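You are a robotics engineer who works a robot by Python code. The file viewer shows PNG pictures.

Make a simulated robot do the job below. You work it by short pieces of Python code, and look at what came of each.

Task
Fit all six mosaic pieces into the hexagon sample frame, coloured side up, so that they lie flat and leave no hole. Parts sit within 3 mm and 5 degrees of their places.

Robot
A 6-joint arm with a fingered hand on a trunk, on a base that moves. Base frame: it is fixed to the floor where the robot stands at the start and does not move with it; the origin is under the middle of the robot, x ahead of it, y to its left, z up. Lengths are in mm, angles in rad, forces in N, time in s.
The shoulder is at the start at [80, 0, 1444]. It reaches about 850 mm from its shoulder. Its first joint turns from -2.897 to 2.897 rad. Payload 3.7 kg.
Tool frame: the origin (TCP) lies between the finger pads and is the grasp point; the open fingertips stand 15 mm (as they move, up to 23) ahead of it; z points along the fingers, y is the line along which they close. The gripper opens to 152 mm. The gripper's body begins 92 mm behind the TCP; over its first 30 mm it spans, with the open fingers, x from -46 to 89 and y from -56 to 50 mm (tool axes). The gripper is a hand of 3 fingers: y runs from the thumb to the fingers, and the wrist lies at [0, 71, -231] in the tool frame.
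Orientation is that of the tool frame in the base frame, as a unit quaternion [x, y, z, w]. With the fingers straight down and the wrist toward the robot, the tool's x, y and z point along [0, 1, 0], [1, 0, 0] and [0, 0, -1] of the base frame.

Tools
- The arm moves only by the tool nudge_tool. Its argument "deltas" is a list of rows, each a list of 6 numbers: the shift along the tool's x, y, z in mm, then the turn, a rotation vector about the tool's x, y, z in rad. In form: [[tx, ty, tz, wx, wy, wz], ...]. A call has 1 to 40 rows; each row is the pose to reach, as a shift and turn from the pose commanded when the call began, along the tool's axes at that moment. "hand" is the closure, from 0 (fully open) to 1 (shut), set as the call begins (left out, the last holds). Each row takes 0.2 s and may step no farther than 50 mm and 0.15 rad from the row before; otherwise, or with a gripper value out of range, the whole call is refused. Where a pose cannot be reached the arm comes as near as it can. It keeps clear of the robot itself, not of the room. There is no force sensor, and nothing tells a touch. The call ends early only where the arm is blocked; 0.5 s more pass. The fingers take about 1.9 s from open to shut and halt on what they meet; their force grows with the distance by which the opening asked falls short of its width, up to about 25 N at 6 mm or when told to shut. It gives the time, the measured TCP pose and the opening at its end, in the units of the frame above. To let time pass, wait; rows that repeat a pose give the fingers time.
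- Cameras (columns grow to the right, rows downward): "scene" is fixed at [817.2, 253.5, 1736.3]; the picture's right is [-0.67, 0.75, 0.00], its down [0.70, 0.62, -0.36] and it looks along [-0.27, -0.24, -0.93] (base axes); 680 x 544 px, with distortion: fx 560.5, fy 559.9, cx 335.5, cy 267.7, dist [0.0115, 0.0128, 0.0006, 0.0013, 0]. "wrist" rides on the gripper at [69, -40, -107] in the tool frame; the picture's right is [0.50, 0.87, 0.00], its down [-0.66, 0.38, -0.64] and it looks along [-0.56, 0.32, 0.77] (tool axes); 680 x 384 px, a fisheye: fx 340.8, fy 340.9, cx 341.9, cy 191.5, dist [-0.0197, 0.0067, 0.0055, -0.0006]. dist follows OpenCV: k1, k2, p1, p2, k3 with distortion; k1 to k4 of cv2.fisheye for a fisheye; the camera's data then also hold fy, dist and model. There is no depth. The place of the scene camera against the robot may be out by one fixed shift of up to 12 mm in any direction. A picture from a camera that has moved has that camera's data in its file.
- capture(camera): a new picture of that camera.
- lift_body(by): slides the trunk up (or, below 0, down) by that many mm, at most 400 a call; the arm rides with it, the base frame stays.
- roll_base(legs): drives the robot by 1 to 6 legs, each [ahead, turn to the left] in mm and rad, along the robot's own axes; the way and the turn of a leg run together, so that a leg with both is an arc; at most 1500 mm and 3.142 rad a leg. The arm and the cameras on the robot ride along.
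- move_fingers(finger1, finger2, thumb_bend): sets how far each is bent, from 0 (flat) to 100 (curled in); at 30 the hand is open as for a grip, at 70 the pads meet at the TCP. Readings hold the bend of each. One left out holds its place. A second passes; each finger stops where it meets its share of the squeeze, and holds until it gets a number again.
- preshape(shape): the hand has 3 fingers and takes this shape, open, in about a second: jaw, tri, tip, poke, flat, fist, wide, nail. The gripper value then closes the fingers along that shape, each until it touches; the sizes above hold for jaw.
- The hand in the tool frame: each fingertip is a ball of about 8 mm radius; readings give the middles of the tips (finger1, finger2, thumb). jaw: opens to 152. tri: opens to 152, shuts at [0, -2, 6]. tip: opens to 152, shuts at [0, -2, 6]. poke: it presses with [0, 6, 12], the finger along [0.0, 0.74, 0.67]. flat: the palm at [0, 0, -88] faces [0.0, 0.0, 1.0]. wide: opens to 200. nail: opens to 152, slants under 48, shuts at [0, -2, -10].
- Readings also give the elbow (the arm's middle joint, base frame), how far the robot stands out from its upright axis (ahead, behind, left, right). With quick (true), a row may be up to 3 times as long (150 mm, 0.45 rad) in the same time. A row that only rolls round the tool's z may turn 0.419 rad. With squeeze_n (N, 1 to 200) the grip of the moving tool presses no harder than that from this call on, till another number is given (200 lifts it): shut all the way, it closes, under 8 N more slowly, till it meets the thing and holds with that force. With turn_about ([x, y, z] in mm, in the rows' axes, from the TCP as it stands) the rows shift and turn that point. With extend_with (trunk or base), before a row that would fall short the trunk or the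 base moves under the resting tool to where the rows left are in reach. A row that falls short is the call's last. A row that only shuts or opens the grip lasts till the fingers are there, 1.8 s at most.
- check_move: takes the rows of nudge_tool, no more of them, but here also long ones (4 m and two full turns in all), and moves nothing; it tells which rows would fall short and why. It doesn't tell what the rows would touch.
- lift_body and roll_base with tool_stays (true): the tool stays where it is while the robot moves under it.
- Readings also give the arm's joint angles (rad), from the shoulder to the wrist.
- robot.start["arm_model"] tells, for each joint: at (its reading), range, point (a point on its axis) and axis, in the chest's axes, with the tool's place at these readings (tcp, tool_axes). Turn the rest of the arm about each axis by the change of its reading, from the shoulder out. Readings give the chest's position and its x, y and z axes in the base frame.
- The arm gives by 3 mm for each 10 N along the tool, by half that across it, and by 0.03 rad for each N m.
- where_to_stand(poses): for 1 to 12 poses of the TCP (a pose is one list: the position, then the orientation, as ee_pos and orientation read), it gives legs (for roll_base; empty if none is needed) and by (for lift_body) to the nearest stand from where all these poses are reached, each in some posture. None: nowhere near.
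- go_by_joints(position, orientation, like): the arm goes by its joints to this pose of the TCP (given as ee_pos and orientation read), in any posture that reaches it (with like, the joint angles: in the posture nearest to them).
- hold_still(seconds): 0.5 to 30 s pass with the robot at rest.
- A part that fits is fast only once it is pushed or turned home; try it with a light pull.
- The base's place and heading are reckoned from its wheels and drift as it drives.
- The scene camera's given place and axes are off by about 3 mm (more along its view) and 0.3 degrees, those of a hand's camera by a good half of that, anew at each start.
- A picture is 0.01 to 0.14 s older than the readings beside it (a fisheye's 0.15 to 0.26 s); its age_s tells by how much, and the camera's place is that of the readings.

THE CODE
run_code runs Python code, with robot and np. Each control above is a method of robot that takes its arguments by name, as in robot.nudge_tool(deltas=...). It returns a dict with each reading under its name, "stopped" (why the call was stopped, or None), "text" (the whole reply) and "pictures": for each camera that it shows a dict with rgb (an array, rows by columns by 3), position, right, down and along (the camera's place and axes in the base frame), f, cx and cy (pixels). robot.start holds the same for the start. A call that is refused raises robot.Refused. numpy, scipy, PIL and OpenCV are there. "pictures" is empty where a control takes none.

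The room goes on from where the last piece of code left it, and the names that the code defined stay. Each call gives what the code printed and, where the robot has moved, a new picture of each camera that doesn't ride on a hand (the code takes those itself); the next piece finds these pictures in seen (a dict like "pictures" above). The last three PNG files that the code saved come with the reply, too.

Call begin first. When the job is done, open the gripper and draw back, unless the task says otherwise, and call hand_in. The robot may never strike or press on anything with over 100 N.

Request:
begin()

```text
The code runs in /workdir/runs/start0.
time: 0.0
ee_pos: [527.9, -285.6, 1094.8]
orientation: [0.707, 0.708, -0.001, -0.002]
gripper_width: 151.8
shape: jaw
bend: [30.0, 30.0, 30.0]
fingertips: [[72.4, 41.9, 6.6], [-72.9, 41.3, 5.7], [-0.1, -84.4, 5.7]]
joint angles: [0.503, 1.358, 0.0, 0.04, -0.349, -2.011, -0.553]
elbow: [376.5, -165.7, 1406.0]
trunk travel left (down, up): [-804.0, 36.0]
robot x, y, heading: [-0.9, -1.8, 0.003]
stands out: [660.0, 268.0, 304.0, 371.0]
chest position: [-0.9, 0.0, 1444.3]
chest axes: [[1.0, 0.0, 0.0], [0.0, 1.0, 0.0001], [0.0, -0.0001, 1.0]]
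at 0 s; pictures: scene
```

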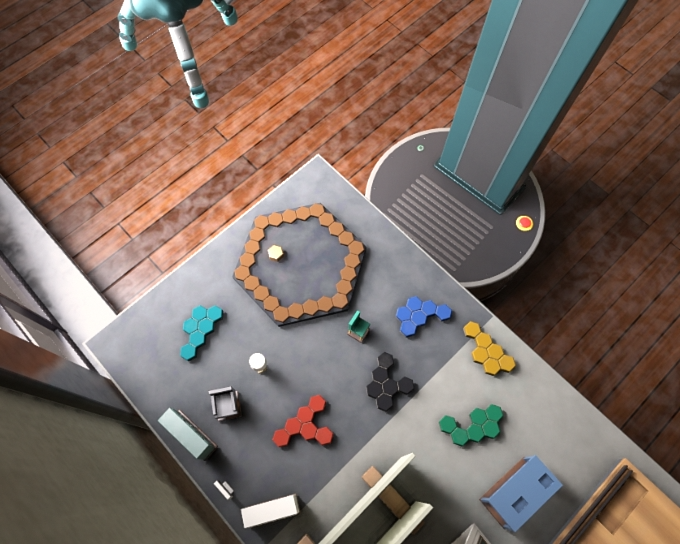

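```python
import cv2, json
from PIL import Image
s=robot.start
for k,v in s.items():
    if k!='pictures': print(k, v)
p=s['pictures']['scene']
print({k:v for k,v in p.items() if k!='rgb'})
im=p['rgb']
Image.fromarray(cv2.resize(im[170:470,150:540],None,fx=3.5,fy=3.5,interpolation=cv2.INTER_CUBIC)).save('a.png')
r=robot.capture(camera='wrist')
w=r['pictures']['wrist']
print({k:v for k,v in w.items() if k!='rgb'})
Image.fromarray(w['rgb']).save('b.png')
```

```text
stopped None
text time: 0.0
ee_pos: [527.9, -285.6, 1094.8]
orientation: [0.707, 0.708, -0.001, -0.002]
gripper_width: 151.8
shape: jaw
bend: [30.0, 30.0, 30.0]
fingertips: [[72.4, 41.9, 6.6], [-72.9, 41.3, 5.7], [-0.1, -84.4, 5.7]]
joint angles: [0.503, 1.358, 0.0, 0.04, -0.349, -2.011, -0.553]
elbow: [376.5, -165.7, 1406.0]
trunk travel left (down, up): [-804.0, 36.0]
robot x, y, heading: [-0.9, -1.8, 0.003]
stands out: [660.0, 268.0, 304.0, 371.0]
chest position: [-0.9, 0.0, 1444.3]
chest axes: [[1.0, 0.0, 0.0], [0.0, 1.0, 0.0001], [0.0, -0.0001, 1.0]]
time 0.0
ee_pos [527.9, -285.6, 1094.8]
orientation [0.707, 0.708, -0.001, -0.002]
gripper_width 151.8
shape jaw
bend [30.0, 30.0, 30.0]
fingertips [[72.4, 41.9, 6.6], [-72.9, 41.3, 5.7], [-0.1, -84.4, 5.7]]
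joint angles [0.503, 1.358, 0.0, 0.04, -0.349, -2.011, -0.553]
elbow [376.5, -165.7, 1406.0]
trunk travel left (down, up) [-804.0, 36.0]
robot x, y, heading [-0.9, -1.8, 0.003]
stands out [660.0, 268.0, 304.0, 371.0]
chest position [-0.9, 0.0, 1444.3]
chest axes [[1.0, 0.0, 0.0], [0.0, 1.0, 0.0001], [0.0, -0.0001, 1.0]]
arm_model {'at': [0.50335, 1.35804, 0.0, 0.03997, -0.34959, -2.00992, -0.55257], 'range': [[-2.86234, 2.86234], [-1.15192, 2.16421], [0.0, 0.0], [0.03491, 2.56563], [-2.86234, 2.86234], [-2.00713, 0.95993], [-3.00197, 3.00197]], 'point': [[79.9, 0.2, 98.3], [79.9, 0.2, 0.1], [167.6, -48.1, -21.6], [378.6, -164.4, -37.7], [445.6, -201.2, -86.7], [599.2, -285.8, -117.2], [554.1, -285.8, -170.8]], 'axis': [[0.0, -0.0001, -1.0], [-0.4824, -0.8759, 0.0001], [0.0, 0.0, 0.0], [-0.4824, -0.8759, 0.0001], [0.8629, -0.4752, -0.1719], [-0.4017, -0.8514, 0.3374], [-0.6445, 0.001, -0.7646]], 'slides': [False, False, False, False, False, False, False], 'tcp': [528.0, -285.6, -347.7], 'tool_axes': [[0.0004, 1.0, 0.001], [1.0, -0.0004, -0.0022], [-0.0022, 0.001, -1.0]]}
{'position': array([ 817.2,  253.5, 1736.3]), 'right': array([-0.6655,  0.7464,  0.    ]), 'down': array([ 0.6961,  0.6206, -0.3609]), 'along': array([-0.2694, -0.2402, -0.9326]), 'f': 560.5, 'cx': 335.5, 'cy': 267.7, 'fy': 559.9, 'dist': array([0.0115, 0.0128, 0.0006, 0.0013, 0.    ]), 'model': 'radial', 'age_s': 0.118}
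{'position': array([ 488.8, -215.7, 1204.3]), 'right': array([ 8.663e-01,  4.995e-01, -8.000e-04]), 'down': array([ 0.3832, -0.6635,  0.6426]), 'along': array([ 0.3204, -0.557 , -0.7662]), 'f': 340.8, 'cx': 341.9, 'cy': 191.5, 'fy': 340.9, 'dist': array([-0.0197,  0.0067,  0.0055, -0.0006]), 'model': 'fisheye', 'age_s': 0.219}
at 0 s; pictures: a.png, b.png
```

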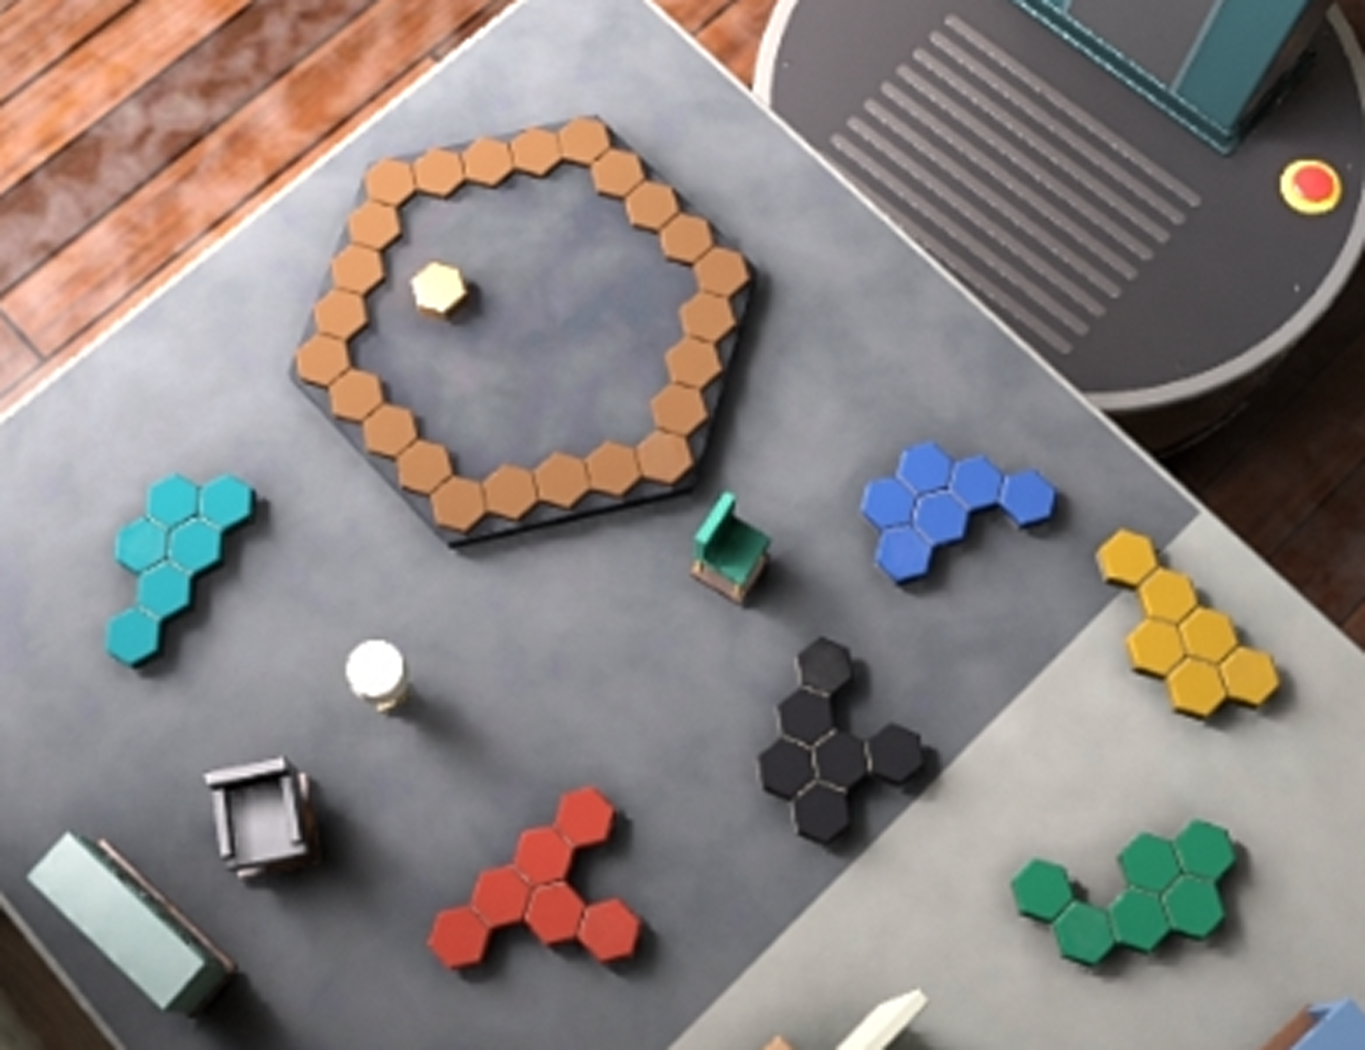

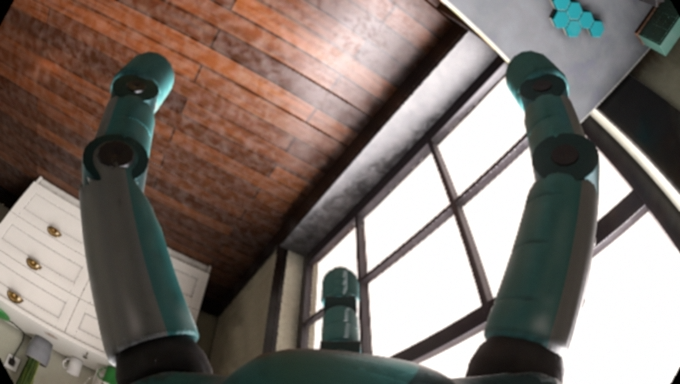

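```python
from scipy.spatial.transform import Rotation as Rot
from scipy.optimize import least_squares
def camR(c): 
    M=np.array([c['right'],c['down'],c['along']],float).T
    u,_,vt=np.linalg.svd(M); return u@vt
def camK(c): return np.array([[c['f'],0,c['cx']],[0,c['fy'],c['cy']],[0,0,1.]])
def rays(c,uv):
    uv=np.asarray(uv,float).reshape(-1,1,2)
    if c['model']=='fisheye':
        x=(uv[:,0,0]-c['cx'])/c['f']; y=(uv[:,0,1]-c['cy'])/c['fy']
        td=np.hypot(x,y); t=td.copy(); k=c['dist']
        for i in range(10):
            t=td/(1+k[0]*t**2+k[1]*t**4+k[2]*t**6+k[3]*t**8)
        s=np.sin(t)/np.maximum(td,1e-9)
        d=np.c_[x*s,y*s,np.cos(t)]
    else:
        n=cv2.undistortPoints(uv,camK(c),np.array(c['dist'],float)).reshape(-1,2)
        d=np.c_[n,np.ones(len(n))]; d/=np.linalg.norm(d,axis=1)[:,None]
    return d@camR(c).T
def proj(c,P):
    P=np.asarray(P,float).reshape(-1,3)
    q=(P-c['position'])@camR(c); k=c['dist']
    if c['model']=='fisheye':
        r=np.hypot(q[:,0],q[:,1]); t=np.arctan2(r,q[:,2])
        td=t*(1+k[0]*t**2+k[1]*t**4+k[2]*t**6+k[3]*t**8)
        s=td/np.maximum(r,1e-9)
        return np.c_[c['cx']+c['f']*q[:,0]*s,c['cy']+c['fy']*q[:,1]*s]
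    x=q[:,0]/q[:,2]; y=q[:,1]/q[:,2]; r2=x*x+y*y
    a=1+k[0]*r2+k[1]*r2**2+k[4]*r2**3
    xd=x*a+2*k[2]*x*y+k[3]*(r2+2*x*x); yd=y*a+k[2]*(r2+2*y*y)+2*k[3]*x*y
    return np.c_[c['cx']+c['f']*xd,c['cy']+c['fy']*yd]
def onz(c,uv,z):
    d=rays(c,uv); t=(z-c['position'][2])/d[:,2]
    return c['position']+d*t[:,None]
def tri(obs):
    A=np.zeros((3,3));b=np.zeros(3)
    for c,uv in obs:
        d=rays(c,uv)[0]; M=np.eye(3)-np.outer(d,d); A+=M; b+=M@c['position']
    return np.linalg.solve(A,b)
S0=p; W0=w
Image.fromarray(cv2.resize(w['rgb'][0:80,520:680],None,fx=6,fy=6,interpolation=cv2.INTER_CUBIC)).save('a.png')
print(tri([(S0,(150+133/3.5,170+636/3.5)),(W0,(597,29))]))
for z in (700,750,800,850):
    print(z,onz(S0,[(150+583/3.5,170+140/3.5),(150+460/3.5,170+505/3.5),(150+133/3.5,170+636/3.5),(318,155),(85,343)],z).round())
```

```text
[825.90614911 -74.14484341 791.87458462]
700 [[ 448. -128.  700.]
 [ 659.  -27.  700.]
 [ 828. -107.  700.]
 [ 349. -215.  700.]
 [ 945. -264.  700.]]
750 [[ 466. -109.  750.]
 [ 666.  -13.  750.]
 [ 827.  -90.  750.]
 [ 371. -192.  750.]
 [ 939. -239.  750.]]
800 [[ 484.  -91.  800.]
 [ 674.    0.  800.]
 [ 827.  -72.  800.]
 [ 394. -169.  800.]
 [ 933. -214.  800.]]
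850 [[ 502.  -73.  850.]
 [ 682.   14.  850.]
 [ 826.  -55.  850.]
 [ 417. -147.  850.]
 [ 926. -189.  850.]]
at 0 s; pictures: a.png
```

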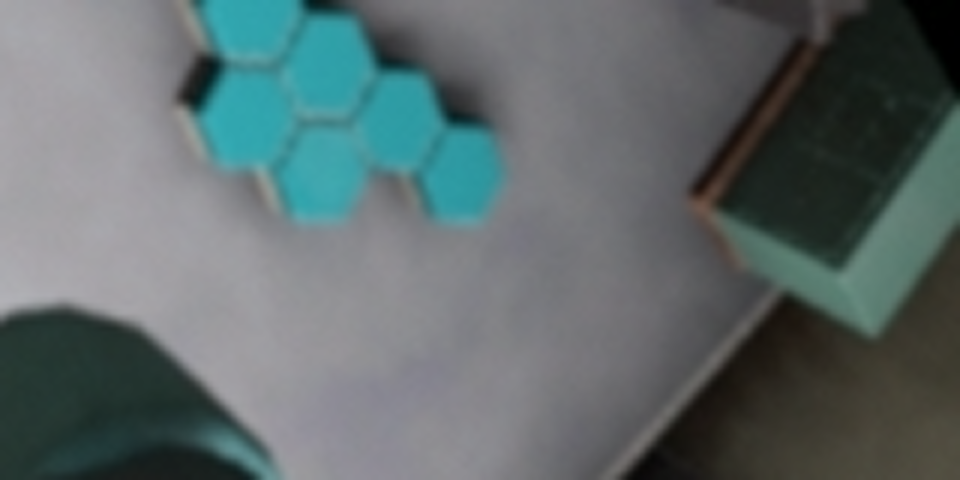

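```python
def ortho(c,x0,x1,y0,y1,z,res=0.5,grid=50):
    # picture: right = +x, up = +y
    xs=np.arange(x0,x1,res); ys=np.arange(y1,y0,-res)
    X,Y=np.meshgrid(xs,ys)
    uv=proj(c,np.c_[X.ravel(),Y.ravel(),np.full(X.size,z)]).astype(np.float32)
    o=cv2.remap(c['rgb'],uv[:,0].reshape(X.shape),uv[:,1].reshape(X.shape),cv2.INTER_CUBIC)
    o=np.ascontiguousarray(o)
    if grid:
        for x in np.arange(np.ceil(x0/grid)*grid,x1,grid):
            u=int(round((x-x0)/res)); cv2.putText(o,str(int(x)),(u+2,12),0,0.4,(255,255,0),1)
            for y in np.arange(np.ceil(y0/grid)*grid,y1,grid):
                v=int(round((y1-y)/res)); cv2.drawMarker(o,(u,v),(255,255,255),cv2.MARKER_CROSS,6,1)
        for y in np.arange(np.ceil(y0/grid)*grid,y1,grid):
            v=int(round((y1-y)/res)); cv2.putText(o,str(int(y)),(2,v-2),0,0.4,(255,255,0),1)
    return o
def save(im,n): Image.fromarray(im).save(n)
save(ortho(S0,350,1000,-230,560,792,0.6),'a.png')
```

```text
at 0 s; pictures: a.png
```

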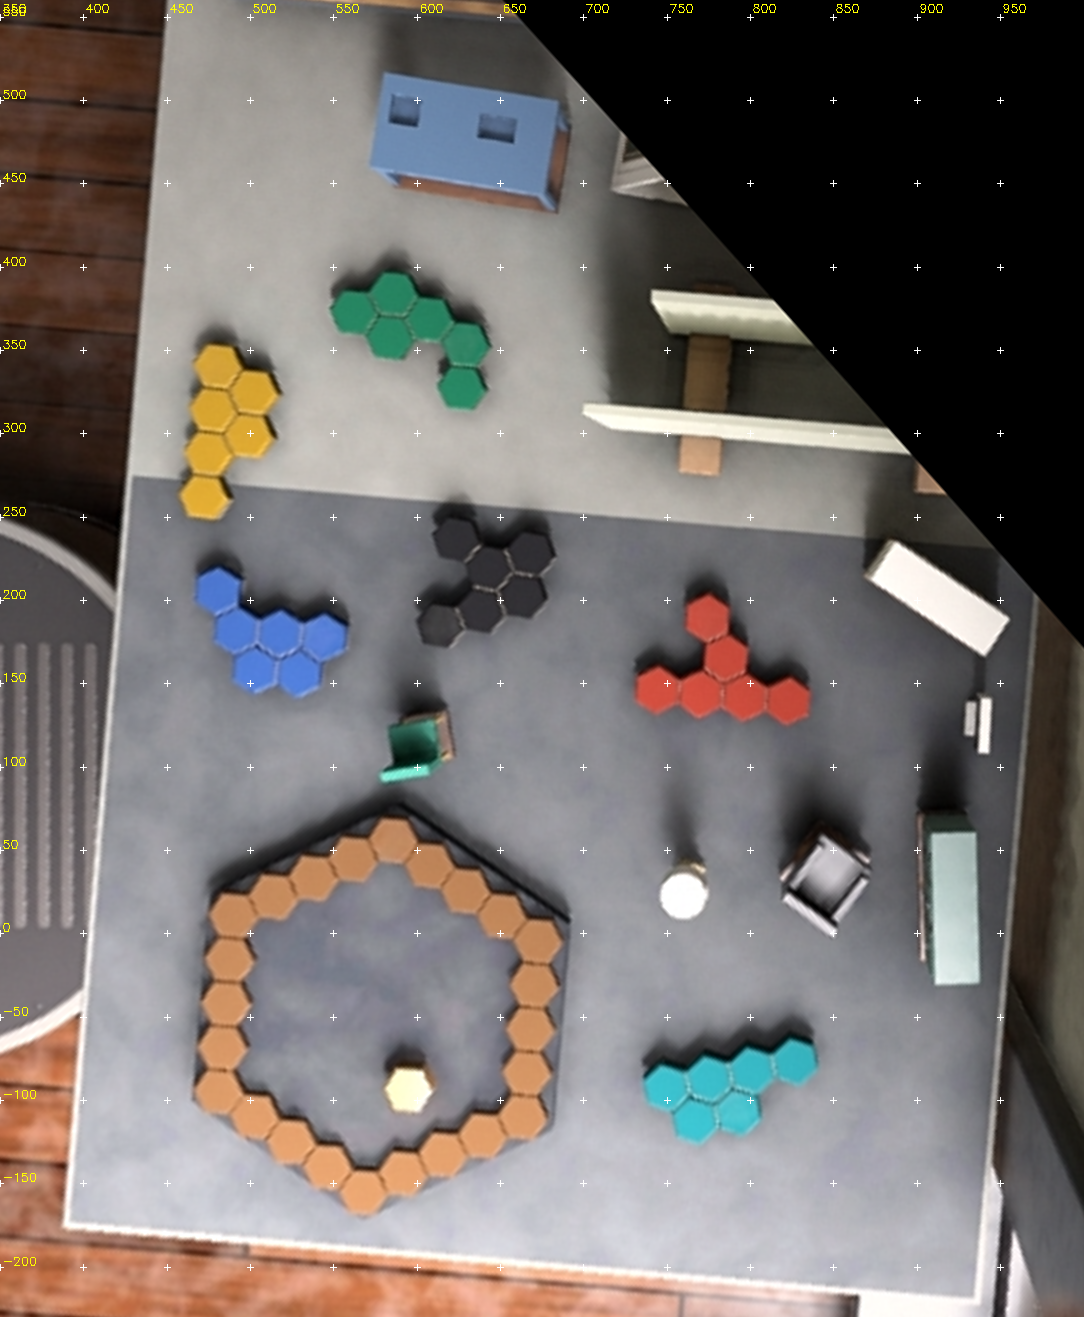

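```python
def px2w(a): a=np.array(a,float); return np.c_[350+a[:,0]*0.6,560-a[:,1]*0.6]
cells0={'yellow':px2w([(218,366),(254,391),(213,410),(251,435),(209,454),(205,497)]),
'green':px2w([(354,312),(393,293),(391,337),(430,318),(465,343),(462,387)]),
'blue':px2w([(218,590),(237,630),(281,632),(325,636),(256,670),(299,673)]),
'black':px2w([(456,538),(489,567),(532,552),(524,595),(481,610),(440,626)]),
'red':px2w([(708,616),(725,657),(658,689),(701,693),(744,697),(788,701)]),
'teal':px2w([(666,1087),(709,1078),(752,1069),(795,1060),(695,1120),(738,1111)])}
fc=px2w([(393,839),(538,940),(524,1117),(364,1191),(218,1091),(233,915)])
F0=fc.mean(0); d=fc-F0; print(F0,np.linalg.norm(d,axis=1)/4,np.degrees(np.arctan2(d[:,1],d[:,0])))
fa=np.angle(np.exp(6j*np.arctan2(d[:,1],d[:,0])).mean())/6
print('frame ang',np.degrees(fa))
PITCH=26.4
B=np.array([[1,0.5],[0,np.sqrt(3)/2]])
def R2(a): return np.array([[np.cos(a),-np.sin(a)],[np.sin(a),np.cos(a)]])
def toax(P,o,a,pitch=PITCH): return (np.linalg.inv(B)@R2(-a)@(P-o).T).T/pitch
print('peg',toax(px2w([(409,1088)]),F0,fa))
shapes={};ang0={}
for k,P in cells0.items():
    z=[]
    for i in range(6):
        for j in range(i):
            v=P[i]-P[j]
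            if np.linalg.norm(v)<32: z.append(np.exp(6j*np.arctan2(v[1],v[0])))
    a=np.angle(np.mean(z))/6; ax=toax(P,P[0],a); shapes[k]=np.round(ax).astype(int); ang0[k]=a
    print(k,np.degrees(a).round(1),shapes[k].tolist(),np.abs(ax-np.round(ax)).max().round(2))
peg=tuple(np.round(toax(px2w([(409,1088)]),F0,fa)[0]).astype(int))
board={(q,r) for q in range(-3,4) for r in range(-3,4) if abs(q+r)<=3}-{peg}
def rot60(c,n):
    c=np.array(c)
    for i in range(n%6): c=np.c_[-c[:,1],c[:,0]+c[:,1]]
    return c
pl={}
for k,sh in shapes.items():
    pl[k]=[]
    for n in range(6):
        c=rot60(sh,n)
        for b in board:
            cc=[tuple(int(t) for t in x) for x in c+np.array(b)]
            if all(x in board for x in cc): pl[k].append((n,cc,frozenset(cc)))
sols=[]
def solve(free,rem,cur):
    if not rem: sols.append(dict(cur)); return
    t=min(free)
    for k in rem:
        for n,cc,fs in pl[k]:
            if t in fs and fs<=free: solve(free-fs,[x for x in rem if x!=k],cur+[(k,(n,cc))])
solve(frozenset(board),list(shapes),[])
print(len(sols))
for s_ in sols:
    for k,(n,cc) in s_.items(): print(k,n,cc,'turn',round((np.degrees(fa-ang0[k])+60*n+180)%360-180,1))
    print()
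```

```text
[577.  -49.3] [26.56624974 26.4926051  26.6312434  26.41265085 26.58304206 26.50463403] [  85.24979121   25.30759986  -34.86864257  -94.66906456 -154.78453664
  145.33560838]
frame ang 25.26179306850528
peg [[ 0.95920417 -2.06412644]]
yellow 25.0 [[0, 0], [1, -1], [0, -1], [1, -2], [0, -2], [0, -3]] 0.04
green 26.0 [[0, 0], [1, 0], [1, -1], [2, -1], [3, -2], [3, -3]] 0.04
blue -4.5 [[0, 0], [1, -1], [2, -1], [3, -1], [2, -2], [3, -2]] 0.03
black 19.8 [[0, 0], [1, -1], [2, -1], [2, -2], [1, -2], [0, -2]] 0.03
red -5.3 [[0, 0], [1, -1], [0, -2], [1, -2], [2, -2], [3, -2]] 0.03
teal 11.6 [[0, 0], [1, 0], [2, 0], [3, 0], [1, -1], [2, -1]] 0.01
1
red 5 [(-1, 0), (-1, -1), (-3, 0), (-2, -1), (-1, -2), (0, -3)] turn -29.5
black 4 [(-1, 1), (-2, 1), (-2, 0), (-3, 1), (-3, 2), (-3, 3)] turn -114.6
green 1 [(-2, 2), (-2, 3), (-1, 2), (-1, 3), (0, 3), (1, 2)] turn 59.3
yellow 0 [(0, 1), (1, 0), (0, 0), (1, -1), (0, -1), (0, -2)] turn 0.2
teal 2 [(3, -1), (2, 0), (1, 1), (0, 2), (3, 0), (2, 1)] turn 133.6
blue 1 [(1, -3), (2, -3), (2, -2), (2, -1), (3, -3), (3, -2)] turn 89.7
at 0 s; pictures: none, as the robot has not moved
```

```python
SOL=sols[0]
AM=robot.start['arm_model']
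Q0=np.array(AM['at']); RNG=np.array(AM['range']); PT=np.array(AM['point']); AX=np.array(AM['axis'])
T0p=np.array(AM['tcp']); T0R=np.array(AM['tool_axes']).T
JI=[0,1,3,4,5,6]
def rodr(a,t):
    a=a/np.linalg.norm(a); K=np.array([[0,-a[2],a[1]],[a[2],0,-a[0]],[-a[1],a[0],0]])
    return np.eye(3)+np.sin(t)*K+(1-np.cos(t))*K@K
def fk(q,full=False):
    R=np.eye(3); t=np.zeros(3); pts=[];axs=[]
    for j in JI:
        pts.append(R@PT[j]+t); axs.append(R@AX[j])
        Rj=rodr(AX[j],q[j]-Q0[j]); t=t+R@(PT[j]-Rj@PT[j]); R=R@Rj
    if full: return R@T0p+t,R@T0R,np.array(pts),np.array(axs)
    return R@T0p+t,R@T0R
def ik(p,R,q0,it=60):
    q=np.array(q0,float)
    for i in range(it):
        pp,RR,pts,axs=fk(q,True)
        e=np.r_[(p-pp)/300,Rot.from_matrix(R@RR.T).as_rotvec()]
        if np.linalg.norm(e)<1e-4: return q,True
        J=np.c_[np.cross(axs,pp-pts)/300,axs].T
        dq=J.T@np.linalg.solve(J@J.T+1e-3*np.eye(6),e)
        dq*=min(1,0.4/np.abs(dq).max())
        q[JI]=np.clip(q[JI]+dq,RNG[JI,0],RNG[JI,1])
    return q,False
RD=np.array([[0,1,0],[1,0,0],[0,0,-1.]])
def Rz(a): return Rot.from_euler('z',a).as_matrix()
def Ryaw(deg): return Rz(np.radians(deg))@RD
def margin(q): return np.min(np.minimum(q[JI]-RNG[JI,0],RNG[JI,1]-q[JI]))
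rng=np.random.default_rng(0)
def allik(p,R,n=12):
    out=[]
    for i in range(n):
        q0=np.array([0,1,0,1,0,-1,0.]); q0[JI]=rng.uniform(RNG[JI,0],RNG[JI,1]); q0[0]=-np.arctan2(p[1],p[0]-80); q0[1]=rng.uniform(0.3,1.8); q0[3]=rng.uniform(.3,2)
        q,ok=ik(p,R,q0)
        if ok and not any(np.abs(q-o).max()<0.05 for o in out): out.append(q)
    return out
for H in (1444,1300,1150):
    print('H',H)
    for yaw in range(-180,180,30):
        o=allik(np.array([577,-49,795-H]),Ryaw(yaw))
        print(yaw,[q.round(2).tolist() for q in o])
```

```text
H 1444
-180 [[0.11, 0.56, 0.0, 0.56, 0.18, -0.42, 2.89]]
-150 []
-120 []
-90 []
-60 []
-30 []
0 []
30 []
60 []
90 []
120 []
150 [[0.03, 0.62, 0.0, 0.43, -0.67, -0.51, -2.15], [0.03, 0.62, 0.0, 0.43, 2.47, 0.51, 1.0]]
H 1300
-180 []
-150 [[0.19, 0.45, 0.0, 1.32, 0.46, -1.24, 2.39]]
-120 [[0.23, 0.56, 0.0, 1.13, 0.67, -1.48, 1.87]]
-90 [[0.24, 0.71, 0.0, 0.84, 0.68, -1.71, 1.38]]
-60 []
-30 []
0 []
30 []
60 [[-0.02, 0.85, 0.0, 0.57, -0.6, -1.78, -1.04]]
90 [[-0.04, 0.65, 0.0, 0.96, -0.7, -1.63, -1.56]]
120 [[-0.03, 0.51, 0.0, 1.21, -0.61, -1.39, -2.06]]
150 [[0.03, 0.43, 0.0, 1.36, -0.34, -1.17, -2.62]]
H 1150
-180 []
-150 [[0.19, 0.59, 0.0, 1.67, 0.44, -1.68, 2.61]]
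-120 [[0.23, 0.67, 0.0, 1.51, 0.7, -1.86, 2.18]]
-90 []
-60 []
-30 []
0 []
30 []
60 []
90 [[-0.04, 0.74, 0.0, 1.38, -0.79, -2.0, -1.91]]
120 [[-0.03, 0.64, 0.0, 1.58, -0.62, -1.79, -2.34]]
150 [[0.03, 0.57, 0.0, 1.71, -0.31, -1.64, -2.77]]
at 0 s; pictures: none, as the robot has not moved
```

```python
last=robot.start
def upd(r):
    global last
    if 'ee_pos' in r: last=r
    return r
def pose(r=None):
    r=r or last
    return np.array(r['ee_pos'],float),Rot.from_quat(r['orientation']).as_matrix()
def yawof(R): 
    M=R@RD.T; return np.degrees(np.arctan2(M[1,0]-M[0,1],M[0,0]+M[1,1]))
def mkrows(wps,step=30,astep=0.1,base=None):
    p0,R0=base or pose(); rows=[]; pa,Ra=p0,R0
    for p,R in wps:
        p=np.array(p,float); w=Rot.from_matrix(Ra.T@R).as_rotvec()
        n=max(1,int(np.ceil(max(np.linalg.norm(p-pa)/step,np.linalg.norm(w)/astep))))
        for i in range(1,n+1):
            pi=pa+(p-pa)*i/n; Ri=Ra@Rot.from_rotvec(w*i/n).as_matrix()
            rows.append(np.r_[R0.T@(pi-p0),Rot.from_matrix(R0.T@Ri).as_rotvec()].tolist())
        pa,Ra=p,R
    return rows
def stat(r=None):
    r=r or last; p,R=pose(r)
    print('t',r['time'],'p',p,'yaw %.1f'%yawof(R),'z',R[:,2].round(3),'w',r['gripper_width'],'q',r['joint angles'],'chest',r['chest position'],'stop',r.get('stopped'))
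rows=mkrows([((540,-120,1040),Ryaw(70)),((560,-60,960),Ryaw(105))])
print(len(rows))
print(robot.check_move(deltas=rows)['text'])
```

```text
20
would fall short: row 1, 2, 3, 4, 5, 6, 7, 8, 9, 10, 11, 12, 13, 14, 15, 16, 17, 18, 19, 20 (row 1: joint 3, 5 at its end (1 is at the shoulder); short by 8.0 mm and 0.052 rad; another posture of the arm reaches the last pose; with extend_with the robot looks for a place from which the rows are in reach)
fingertips at the last pose, as now bent (base frame): [[479.0, -38.0, 955.0], [621.0, -1.0, 955.0], [582.0, -141.0, 955.0]]
at 0 s; pictures: scene
```

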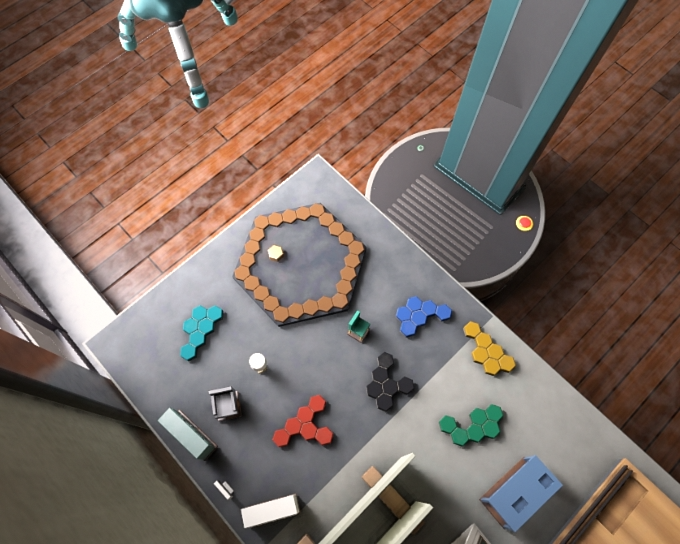

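```python
def seed(p,yaw):
    az=np.arctan2(p[1],p[0]-80); y=(yaw-np.degrees(az)+180)%360-180
    sg=1 if y>=0 else -1
    return np.array([-az,0.6,0,1.1,-0.6*sg,-1.5,-np.radians(y)*0.95])
def feas(p,yaw,H,q0=None):
    pp=np.array(p,float)-[0,0,H]
    q,ok=ik(pp,Ryaw(yaw),seed(pp,yaw) if q0 is None else q0,40)
    return q,ok
for rho in (400,500,600,720):
    print('rho',rho)
    for dep in (300,350,400,450,500,550,600,650):
        print('%4d'%dep,''.join('#' if feas((80+rho,0,0),y,dep)[1] else '.' for y in range(0,185,5)))
```

```text
rho 400
 300 .................................#...
 350 .........................#########...
 400 ......................#############..
 450 ...................################..
 500 ................###################..
 550 .............######################..
 600 ###################################..
 650 .............#######################.
rho 500
 300 ......................############...
 350 ....................###############..
 400 .................##################..
 450 .............######################..
 500 ...........########################..
 550 .................##################..
 600 ......................##############.
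 650 ...............................#####.
rho 600
 300 ...................################..
 350 ....................###############..
 400 ......................#############..
 450 .........................##########..
 500 .............................#######.
 550 .....................................
 600 .....................................
 650 .....................................
rho 720
 300 .....................................
 350 .....................................
 400 .....................................
 450 .....................................
 500 .....................................
 550 .....................................
 600 .....................................
 650 .....................................
at 0 s; pictures: none, as the robot has not moved
```

```python
def quat(R): return Rot.from_matrix(R).as_quat().tolist()
q,ok=feas((470,-40,980),130,1444); print(q.round(2),ok,margin(q))
r=upd(robot.go_by_joints(position=[470,-40,980],orientation=quat(Ryaw(130)),like=q.tolist())); stat()
def cap(cam='wrist'):
    r=upd(robot.capture(camera=cam)); c=r['pictures'][cam]; c['ee']=pose(r); c['tips']=np.array(r['fingertips']); c['bend']=r['bend']; c['chest']=r['chest position']; return c
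W1=cap(); save(cv2.resize(W1['rgb'],None,fx=2,fy=2,interpolation=cv2.INTER_CUBIC),'a.png')
```

```text
[-0.04  0.19  0.    1.88 -0.53 -1.59 -2.37] True 0.4123894424690311
t 3.6 p [469.5 -40.  980.5] yaw 129.9 z [ 0.  0. -1.] w 151.8 q [-0.042, 0.187, 0.0, 1.885, -0.534, -1.595, -2.372] chest [-0.9, 0.1, 1444.7] stop None
Traceback (most recent call last):
  File "code8", line 7, in <module>
    W1=cap(); save(cv2.resize(W1['rgb'],None,fx=2,fy=2,interpolation=cv2.INTER_CUBIC),'a.png')
  File "code8", line 6, in cap
    r=upd(robot.capture(camera=cam)); c=r['pictures'][cam]; c['ee']=pose(r); c['tips']=np.array(r['fingertips']); c['bend']=r['bend']; c['chest']=r['chest position']; return c
                                                                    ~~~~^^^
  File "code6", line 9, in pose
    return np.array(r['ee_pos'],float),Rot.from_quat(r['orientation']).as_matrix()
                    ~^^^^^^^^^^
KeyError: 'ee_pos'
at 4 s; pictures: scene
```

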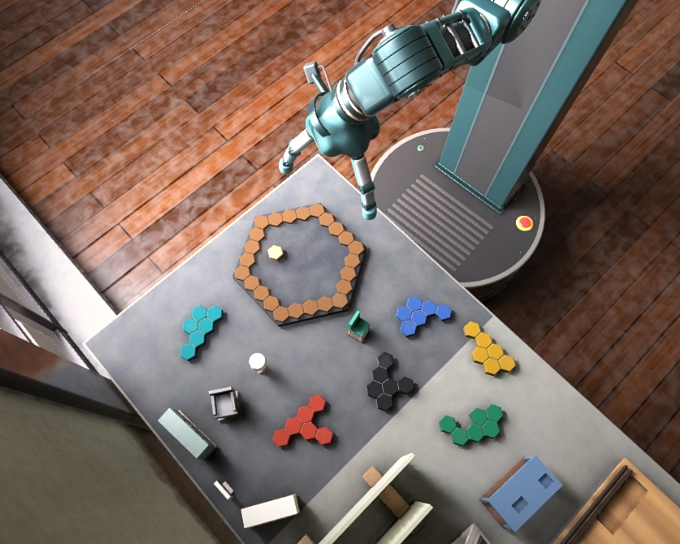

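```python
def cap(cam='wrist'):
    r=robot.capture(camera=cam); c=r['pictures'][cam]; c['ee']=pose(); c['tips']=np.array(last['fingertips']); c['bend']=last['bend']; c['chest']=last['chest position']; return c
def show(c,n='a.png',s=2): save(cv2.resize(c['rgb'],None,fx=s,fy=s,interpolation=cv2.INTER_CUBIC),n)
r=robot.capture(camera='wrist'); print(r['text'],r.keys())
W1=cap(); show(W1)
p_,R_=pose(); print(R_.T@(W1['position']-p_),(R_.T@camR(W1)).T.round(4))
p_,R_=pose(robot.start); print(R_.T@(W0['position']-p_),(R_.T@camR(W0)).T.round(4))
```

```text
taken dict_keys(['stopped', 'text', 'taken', 'pictures'])
[  69.39448984  -39.23231805 -107.        ] [[ 0.5002  0.8659  0.0009]
 [-0.6619  0.383  -0.6444]
 [-0.5583  0.3217  0.7647]]
[  70.1101055   -39.46480095 -109.23448445] [[ 0.4983  0.867  -0.0021]
 [-0.6631  0.3795 -0.6451]
 [-0.5585  0.3229  0.7641]]
at 4 s; pictures: a.png
```

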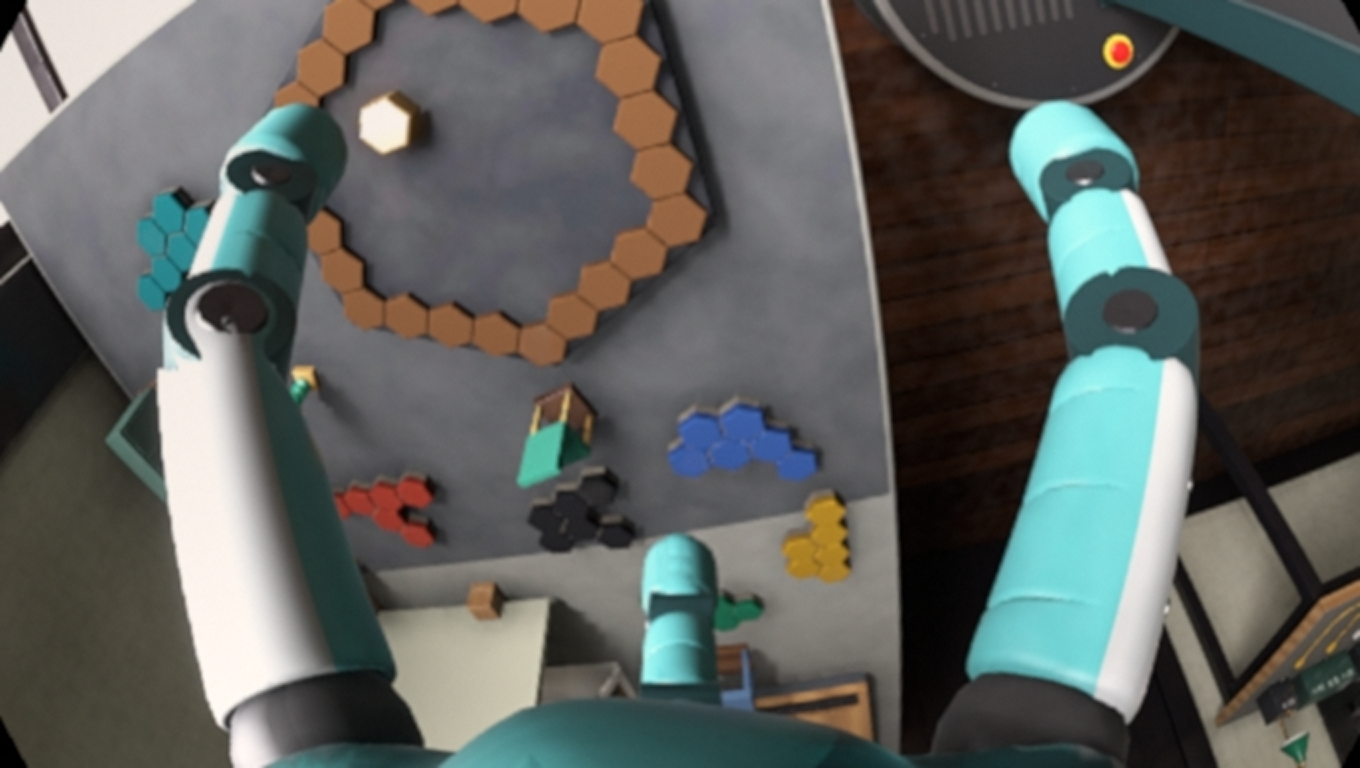

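```python
r=upd(robot.roll_base(legs=[[105,0]])); print(r['text'])
W2=cap(); show(W2)
p_,R_=pose(); print(R_.T@(W2['position']-p_),(R_.T@camR(W2)).T.round(4), W2['position']-W1['position'])
r=upd(robot.preshape(shape='nail')); print(r['text'])
W3=cap(); show(W3,'b.png')
p_,R_=pose(); print(R_.T@(W3['position']-p_),(R_.T@camR(W3)).T.round(4), W3['position']-W2['position'])
```

```text
time: 5.2
ee_pos: [577.6, -40.0, 978.0]
orientation: [-0.34, 0.94, 0.001, -0.001]
gripper_width: 151.8
shape: jaw
bend: [30.0, 30.0, 30.0]
fingertips: [[72.4, 41.9, 6.6], [-72.9, 41.3, 5.7], [-0.1, -84.4, 5.7]]
joint angles: [-0.04, 0.188, 0.0, 1.885, -0.534, -1.595, -2.37]
elbow: [283.7, 5.0, 1115.9]
trunk travel left (down, up): [-805.0, 35.0]
robot x, y, heading: [107.7, -2.1, 0.003]
stands out: [540.0, 268.0, 304.0, 304.0]
chest position: [107.1, 0.1, 1445.0]
chest axes: [[1.0, 0.0001, -0.0029], [-0.0001, 1.0, 0.0], [0.0029, 0.0, 1.0]]
[  70.42382661  -37.75583656 -107.71258724] [[ 0.4995  0.8663  0.0014]
 [-0.6626  0.3831 -0.6435]
 [-0.558   0.3205  0.7654]] [106.5   0.4  -1.8]
time: 6.1
ee_pos: [572.7, -40.0, 979.9]
orientation: [-0.34, 0.94, 0.0, 0.0]
gripper_width: 151.8
shape: nail
bend: [30.0, 30.0, 30.0]
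fingertips: [[72.4, 41.9, 6.6], [-72.9, 41.3, 5.7], [-0.1, -84.4, 5.7]]
joint angles: [-0.04, 0.188, 0.0, 1.885, -0.534, -1.595, -2.37]
elbow: [283.7, 5.0, 1115.9]
trunk travel left (down, up): [-805.0, 35.0]
robot x, y, heading: [107.6, -2.1, 0.003]
stands out: [536.0, 268.0, 304.0, 304.0]
chest position: [103.1, -0.3, 1443.7]
chest axes: [[1.0, 0.0001, 0.0007], [-0.0001, 1.0, 0.0], [-0.0007, 0.0, 1.0]]
[  69.0265012   -38.69679744 -108.        ] [[ 5.004e-01  8.658e-01  6.000e-04]
 [-6.610e-01  3.824e-01 -6.457e-01]
 [-5.593e-01  3.227e-01  7.636e-01]] [-3.5  0.3  2.2]
at 6 s; pictures: scene, a.png, b.png
```

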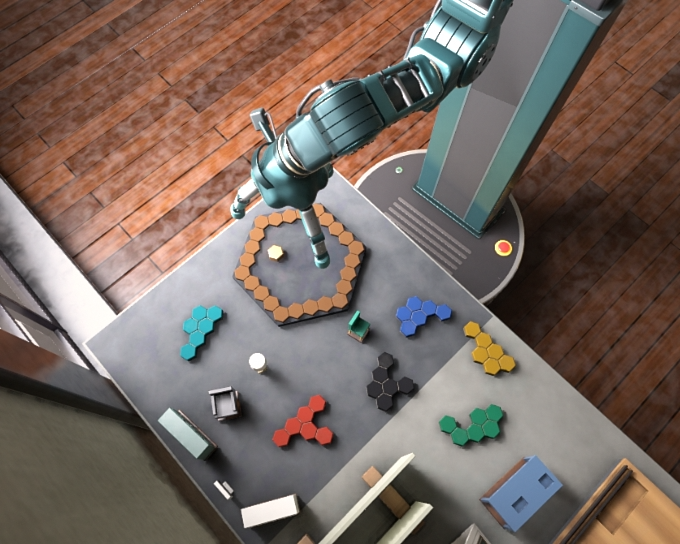

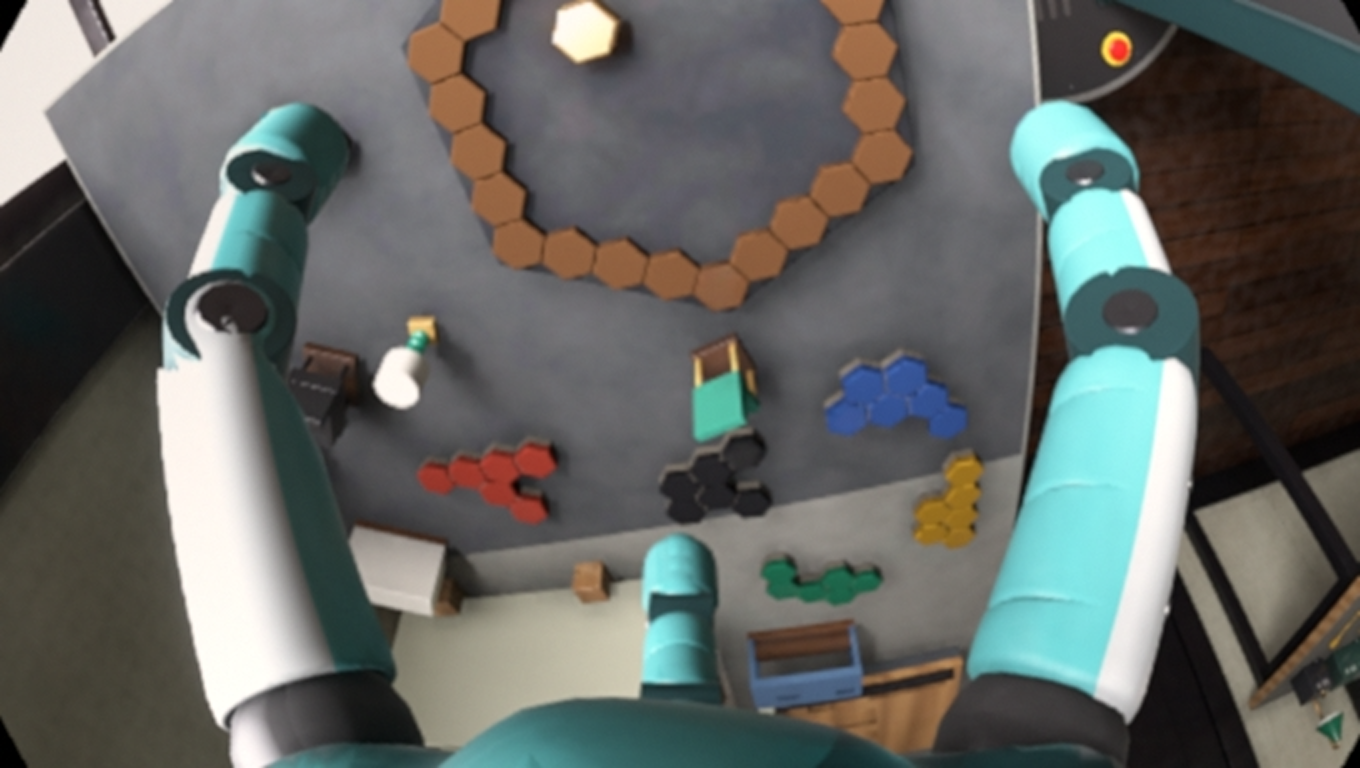

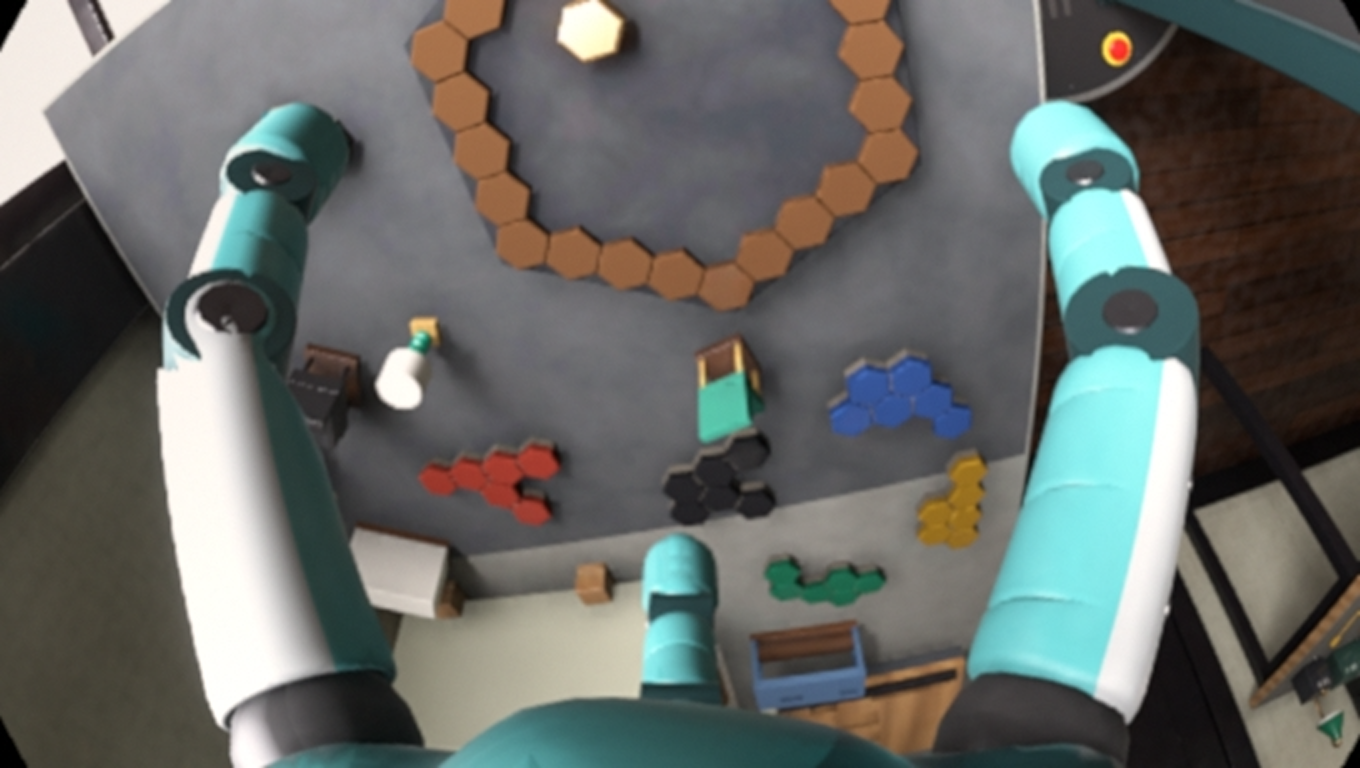

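```python
r=upd(robot.hold_still(seconds=3)); stat()
Z6=[0]*6
ims=[]
for h in (0.4,0.55,0.65,0.72,0.8,0.88,1.0):
    r=upd(robot.nudge_tool(deltas=[Z6]*3,hand=h)); 
    c=cap(); p_,R_=pose()
    print(h,r['gripper_width'],r['bend'],r['fingertips'],p_,c['position'],list(r['pictures']))
    ims.append(c['rgb'])
save(np.vstack([np.hstack([ims[1],ims[2]]),np.hstack([ims[3],ims[4]]),np.hstack([ims[5],ims[6]])]),'a.png')
```

```text
t 9.1 p [574.5 -41.7 981. ] yaw 129.8 z [ 0.  0. -1.] w 151.8 q [-0.04, 0.188, 0.0, 1.885, -0.534, -1.595, -2.37] chest [104.1, -0.3, 1444.6] stop None
0.4 90.3 [46.0, 46.0, 46.0] [[46.1, 27.8, 6.5], [-46.1, 26.3, 6.0], [0.4, -54.0, 5.4]] [574.5 -41.7 981. ] [ 545.5 -113.9 1087.2] []
0.55 69.0 [53.0, 53.0, 50.0] [[36.4, 21.1, 3.8], [-35.7, 20.8, 3.8], [-0.1, -42.2, 4.6]] [574.5 -41.7 981. ] [ 545.5 -113.9 1087.2] []
0.65 53.2 [59.0, 59.0, 46.0] [[29.7, 16.7, -6.3], [-30.3, 17.1, -6.3], [0.0, -33.7, -7.0]] [574.5 -41.7 981. ] [ 545.5 -113.9 1087.2] []
0.72 40.9 [64.0, 64.0, 50.0] [[24.5, 14.4, -10.3], [-25.5, 14.5, -10.2], [-0.7, -30.0, -9.7]] [574.5 -41.7 981. ] [ 545.5 -113.9 1087.2] []
0.8 30.2 [68.0, 68.0, 54.0] [[19.8, 11.4, -10.1], [-20.3, 11.0, -9.7], [-0.1, -22.5, -10.0]] [574.5 -41.7 981. ] [ 545.5 -113.9 1087.2] []
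0.88 18.1 [71.0, 71.0, 57.0] [[15.4, 8.9, -10.7], [-14.7, 8.9, -10.4], [-0.1, -18.3, -8.8]] [574.5 -41.7 981. ] [ 545.5 -113.9 1087.2] []
1.0 0.0 [76.0, 76.0, 89.0] [[5.5, 2.8, -9.8], [-6.0, 2.7, -10.0], [-0.1, -6.2, -9.8]] [574.5 -41.7 981. ] [ 545.5 -113.9 1087.2] []
at 20 s; pictures: scene, a.png
```

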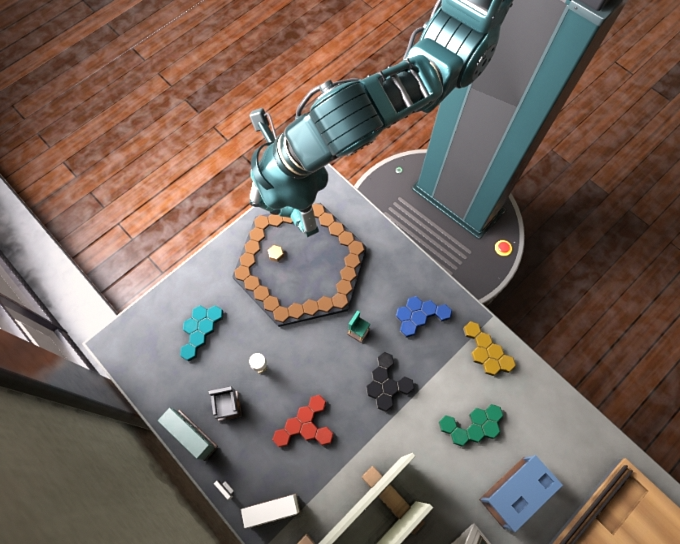

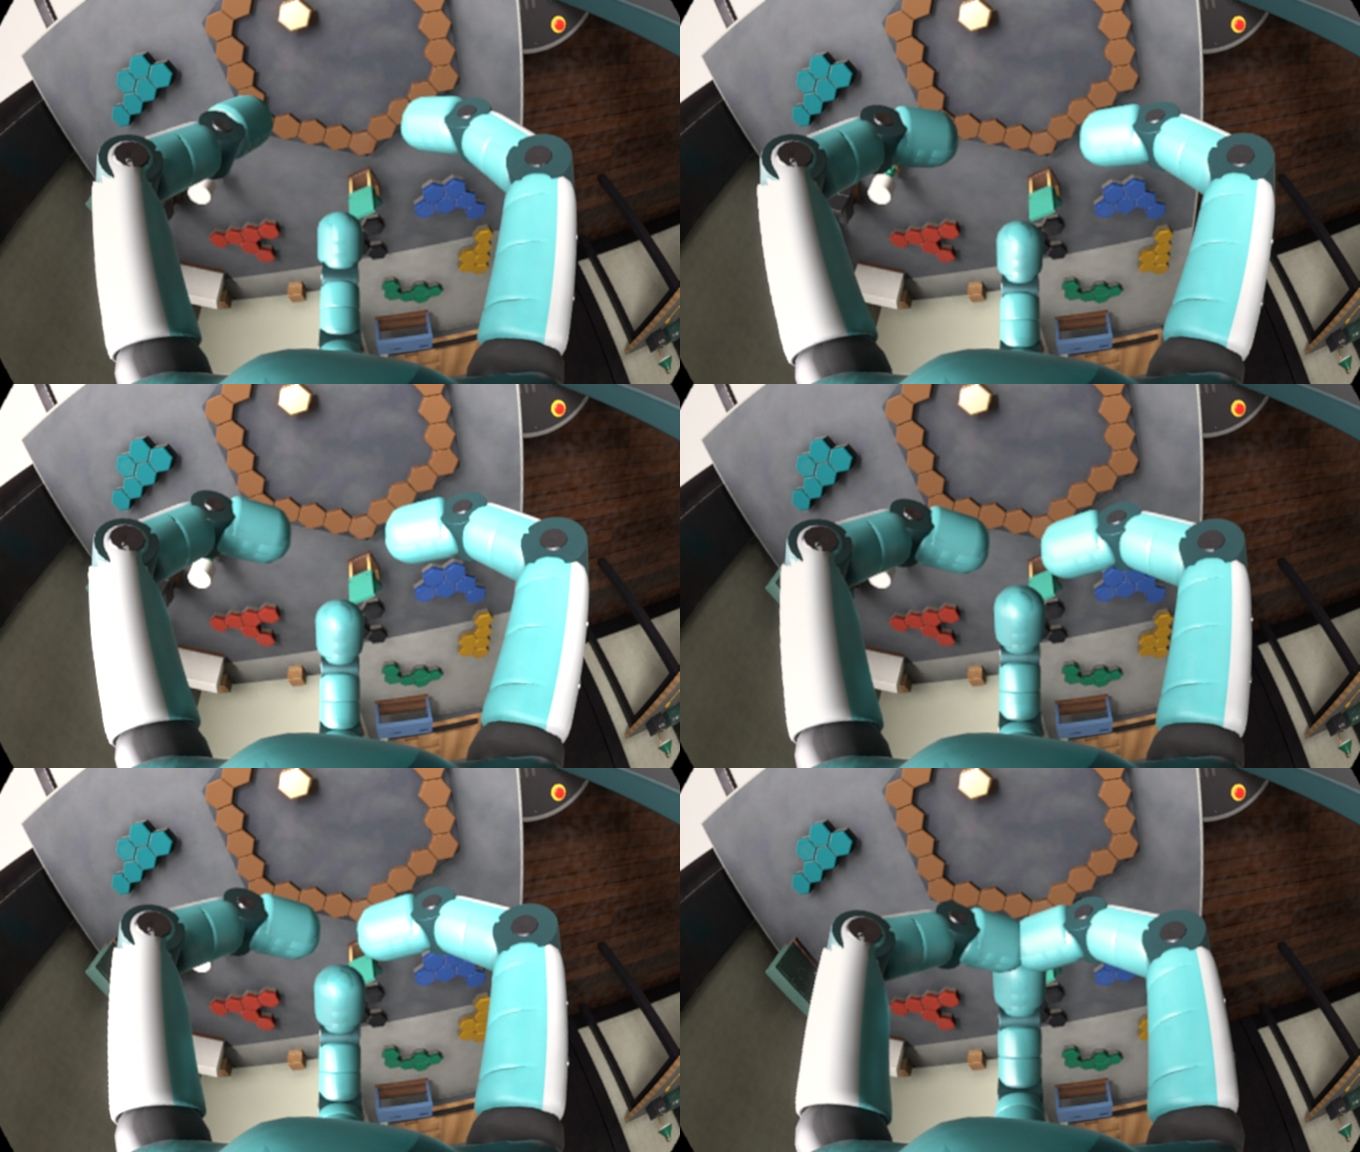

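```python
ims=[]
for sh in ('tip','jaw'):
    r=upd(robot.preshape(shape=sh))
    for h in (0.55,0.72,0.85):
        r=upd(robot.nudge_tool(deltas=[Z6]*3,hand=h)); 
        c=cap(); p_,R_=pose()
        print(sh,h,r['gripper_width'],r['bend'],r['fingertips'],p_,c['position'])
        ims.append(c['rgb'])
save(np.vstack([np.hstack([ims[0],ims[3]]),np.hstack([ims[1],ims[4]]),np.hstack([ims[2],ims[5]])]),'a.png')
```

```text
tip 0.55 67.4 [52.0, 52.0, 52.0] [[36.3, 21.2, 6.9], [-35.5, 20.5, 6.0], [-0.1, -42.9, 7.1]] [574.5 -41.7 981. ] [ 545.5 -113.9 1087.2]
tip 0.72 42.6 [59.0, 59.0, 59.0] [[24.7, 14.8, 6.3], [-24.6, 14.9, 6.5], [0.2, -30.4, 5.6]] [574.5 -41.7 981. ] [ 545.5 -113.9 1087.2]
tip 0.85 22.5 [65.0, 64.0, 64.0] [[16.4, 9.1, 6.2], [-16.9, 10.0, 6.2], [-0.5, -19.0, 5.4]] [574.5 -41.7 981. ] [ 545.5 -113.9 1087.2]
jaw 0.55 67.5 [52.0, 52.0, 52.0] [[36.5, 20.9, 5.3], [-36.1, 21.1, 6.2], [0.4, -42.4, 5.9]] [574.5 -41.7 981. ] [ 545.5 -113.9 1087.2]
jaw 0.72 42.1 [59.0, 59.0, 59.0] [[25.0, 14.0, 5.6], [-25.2, 15.2, 6.3], [-0.3, -28.7, 5.6]] [574.5 -41.7 981. ] [ 545.5 -113.9 1087.2]
jaw 0.85 21.8 [64.0, 64.0, 64.0] [[16.3, 10.6, 6.5], [-17.2, 9.7, 6.3], [-0.2, -19.7, 5.5]] [574.5 -41.7 981. ] [ 545.5 -113.9 1087.2]
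at 33 s; pictures: scene, a.png
```

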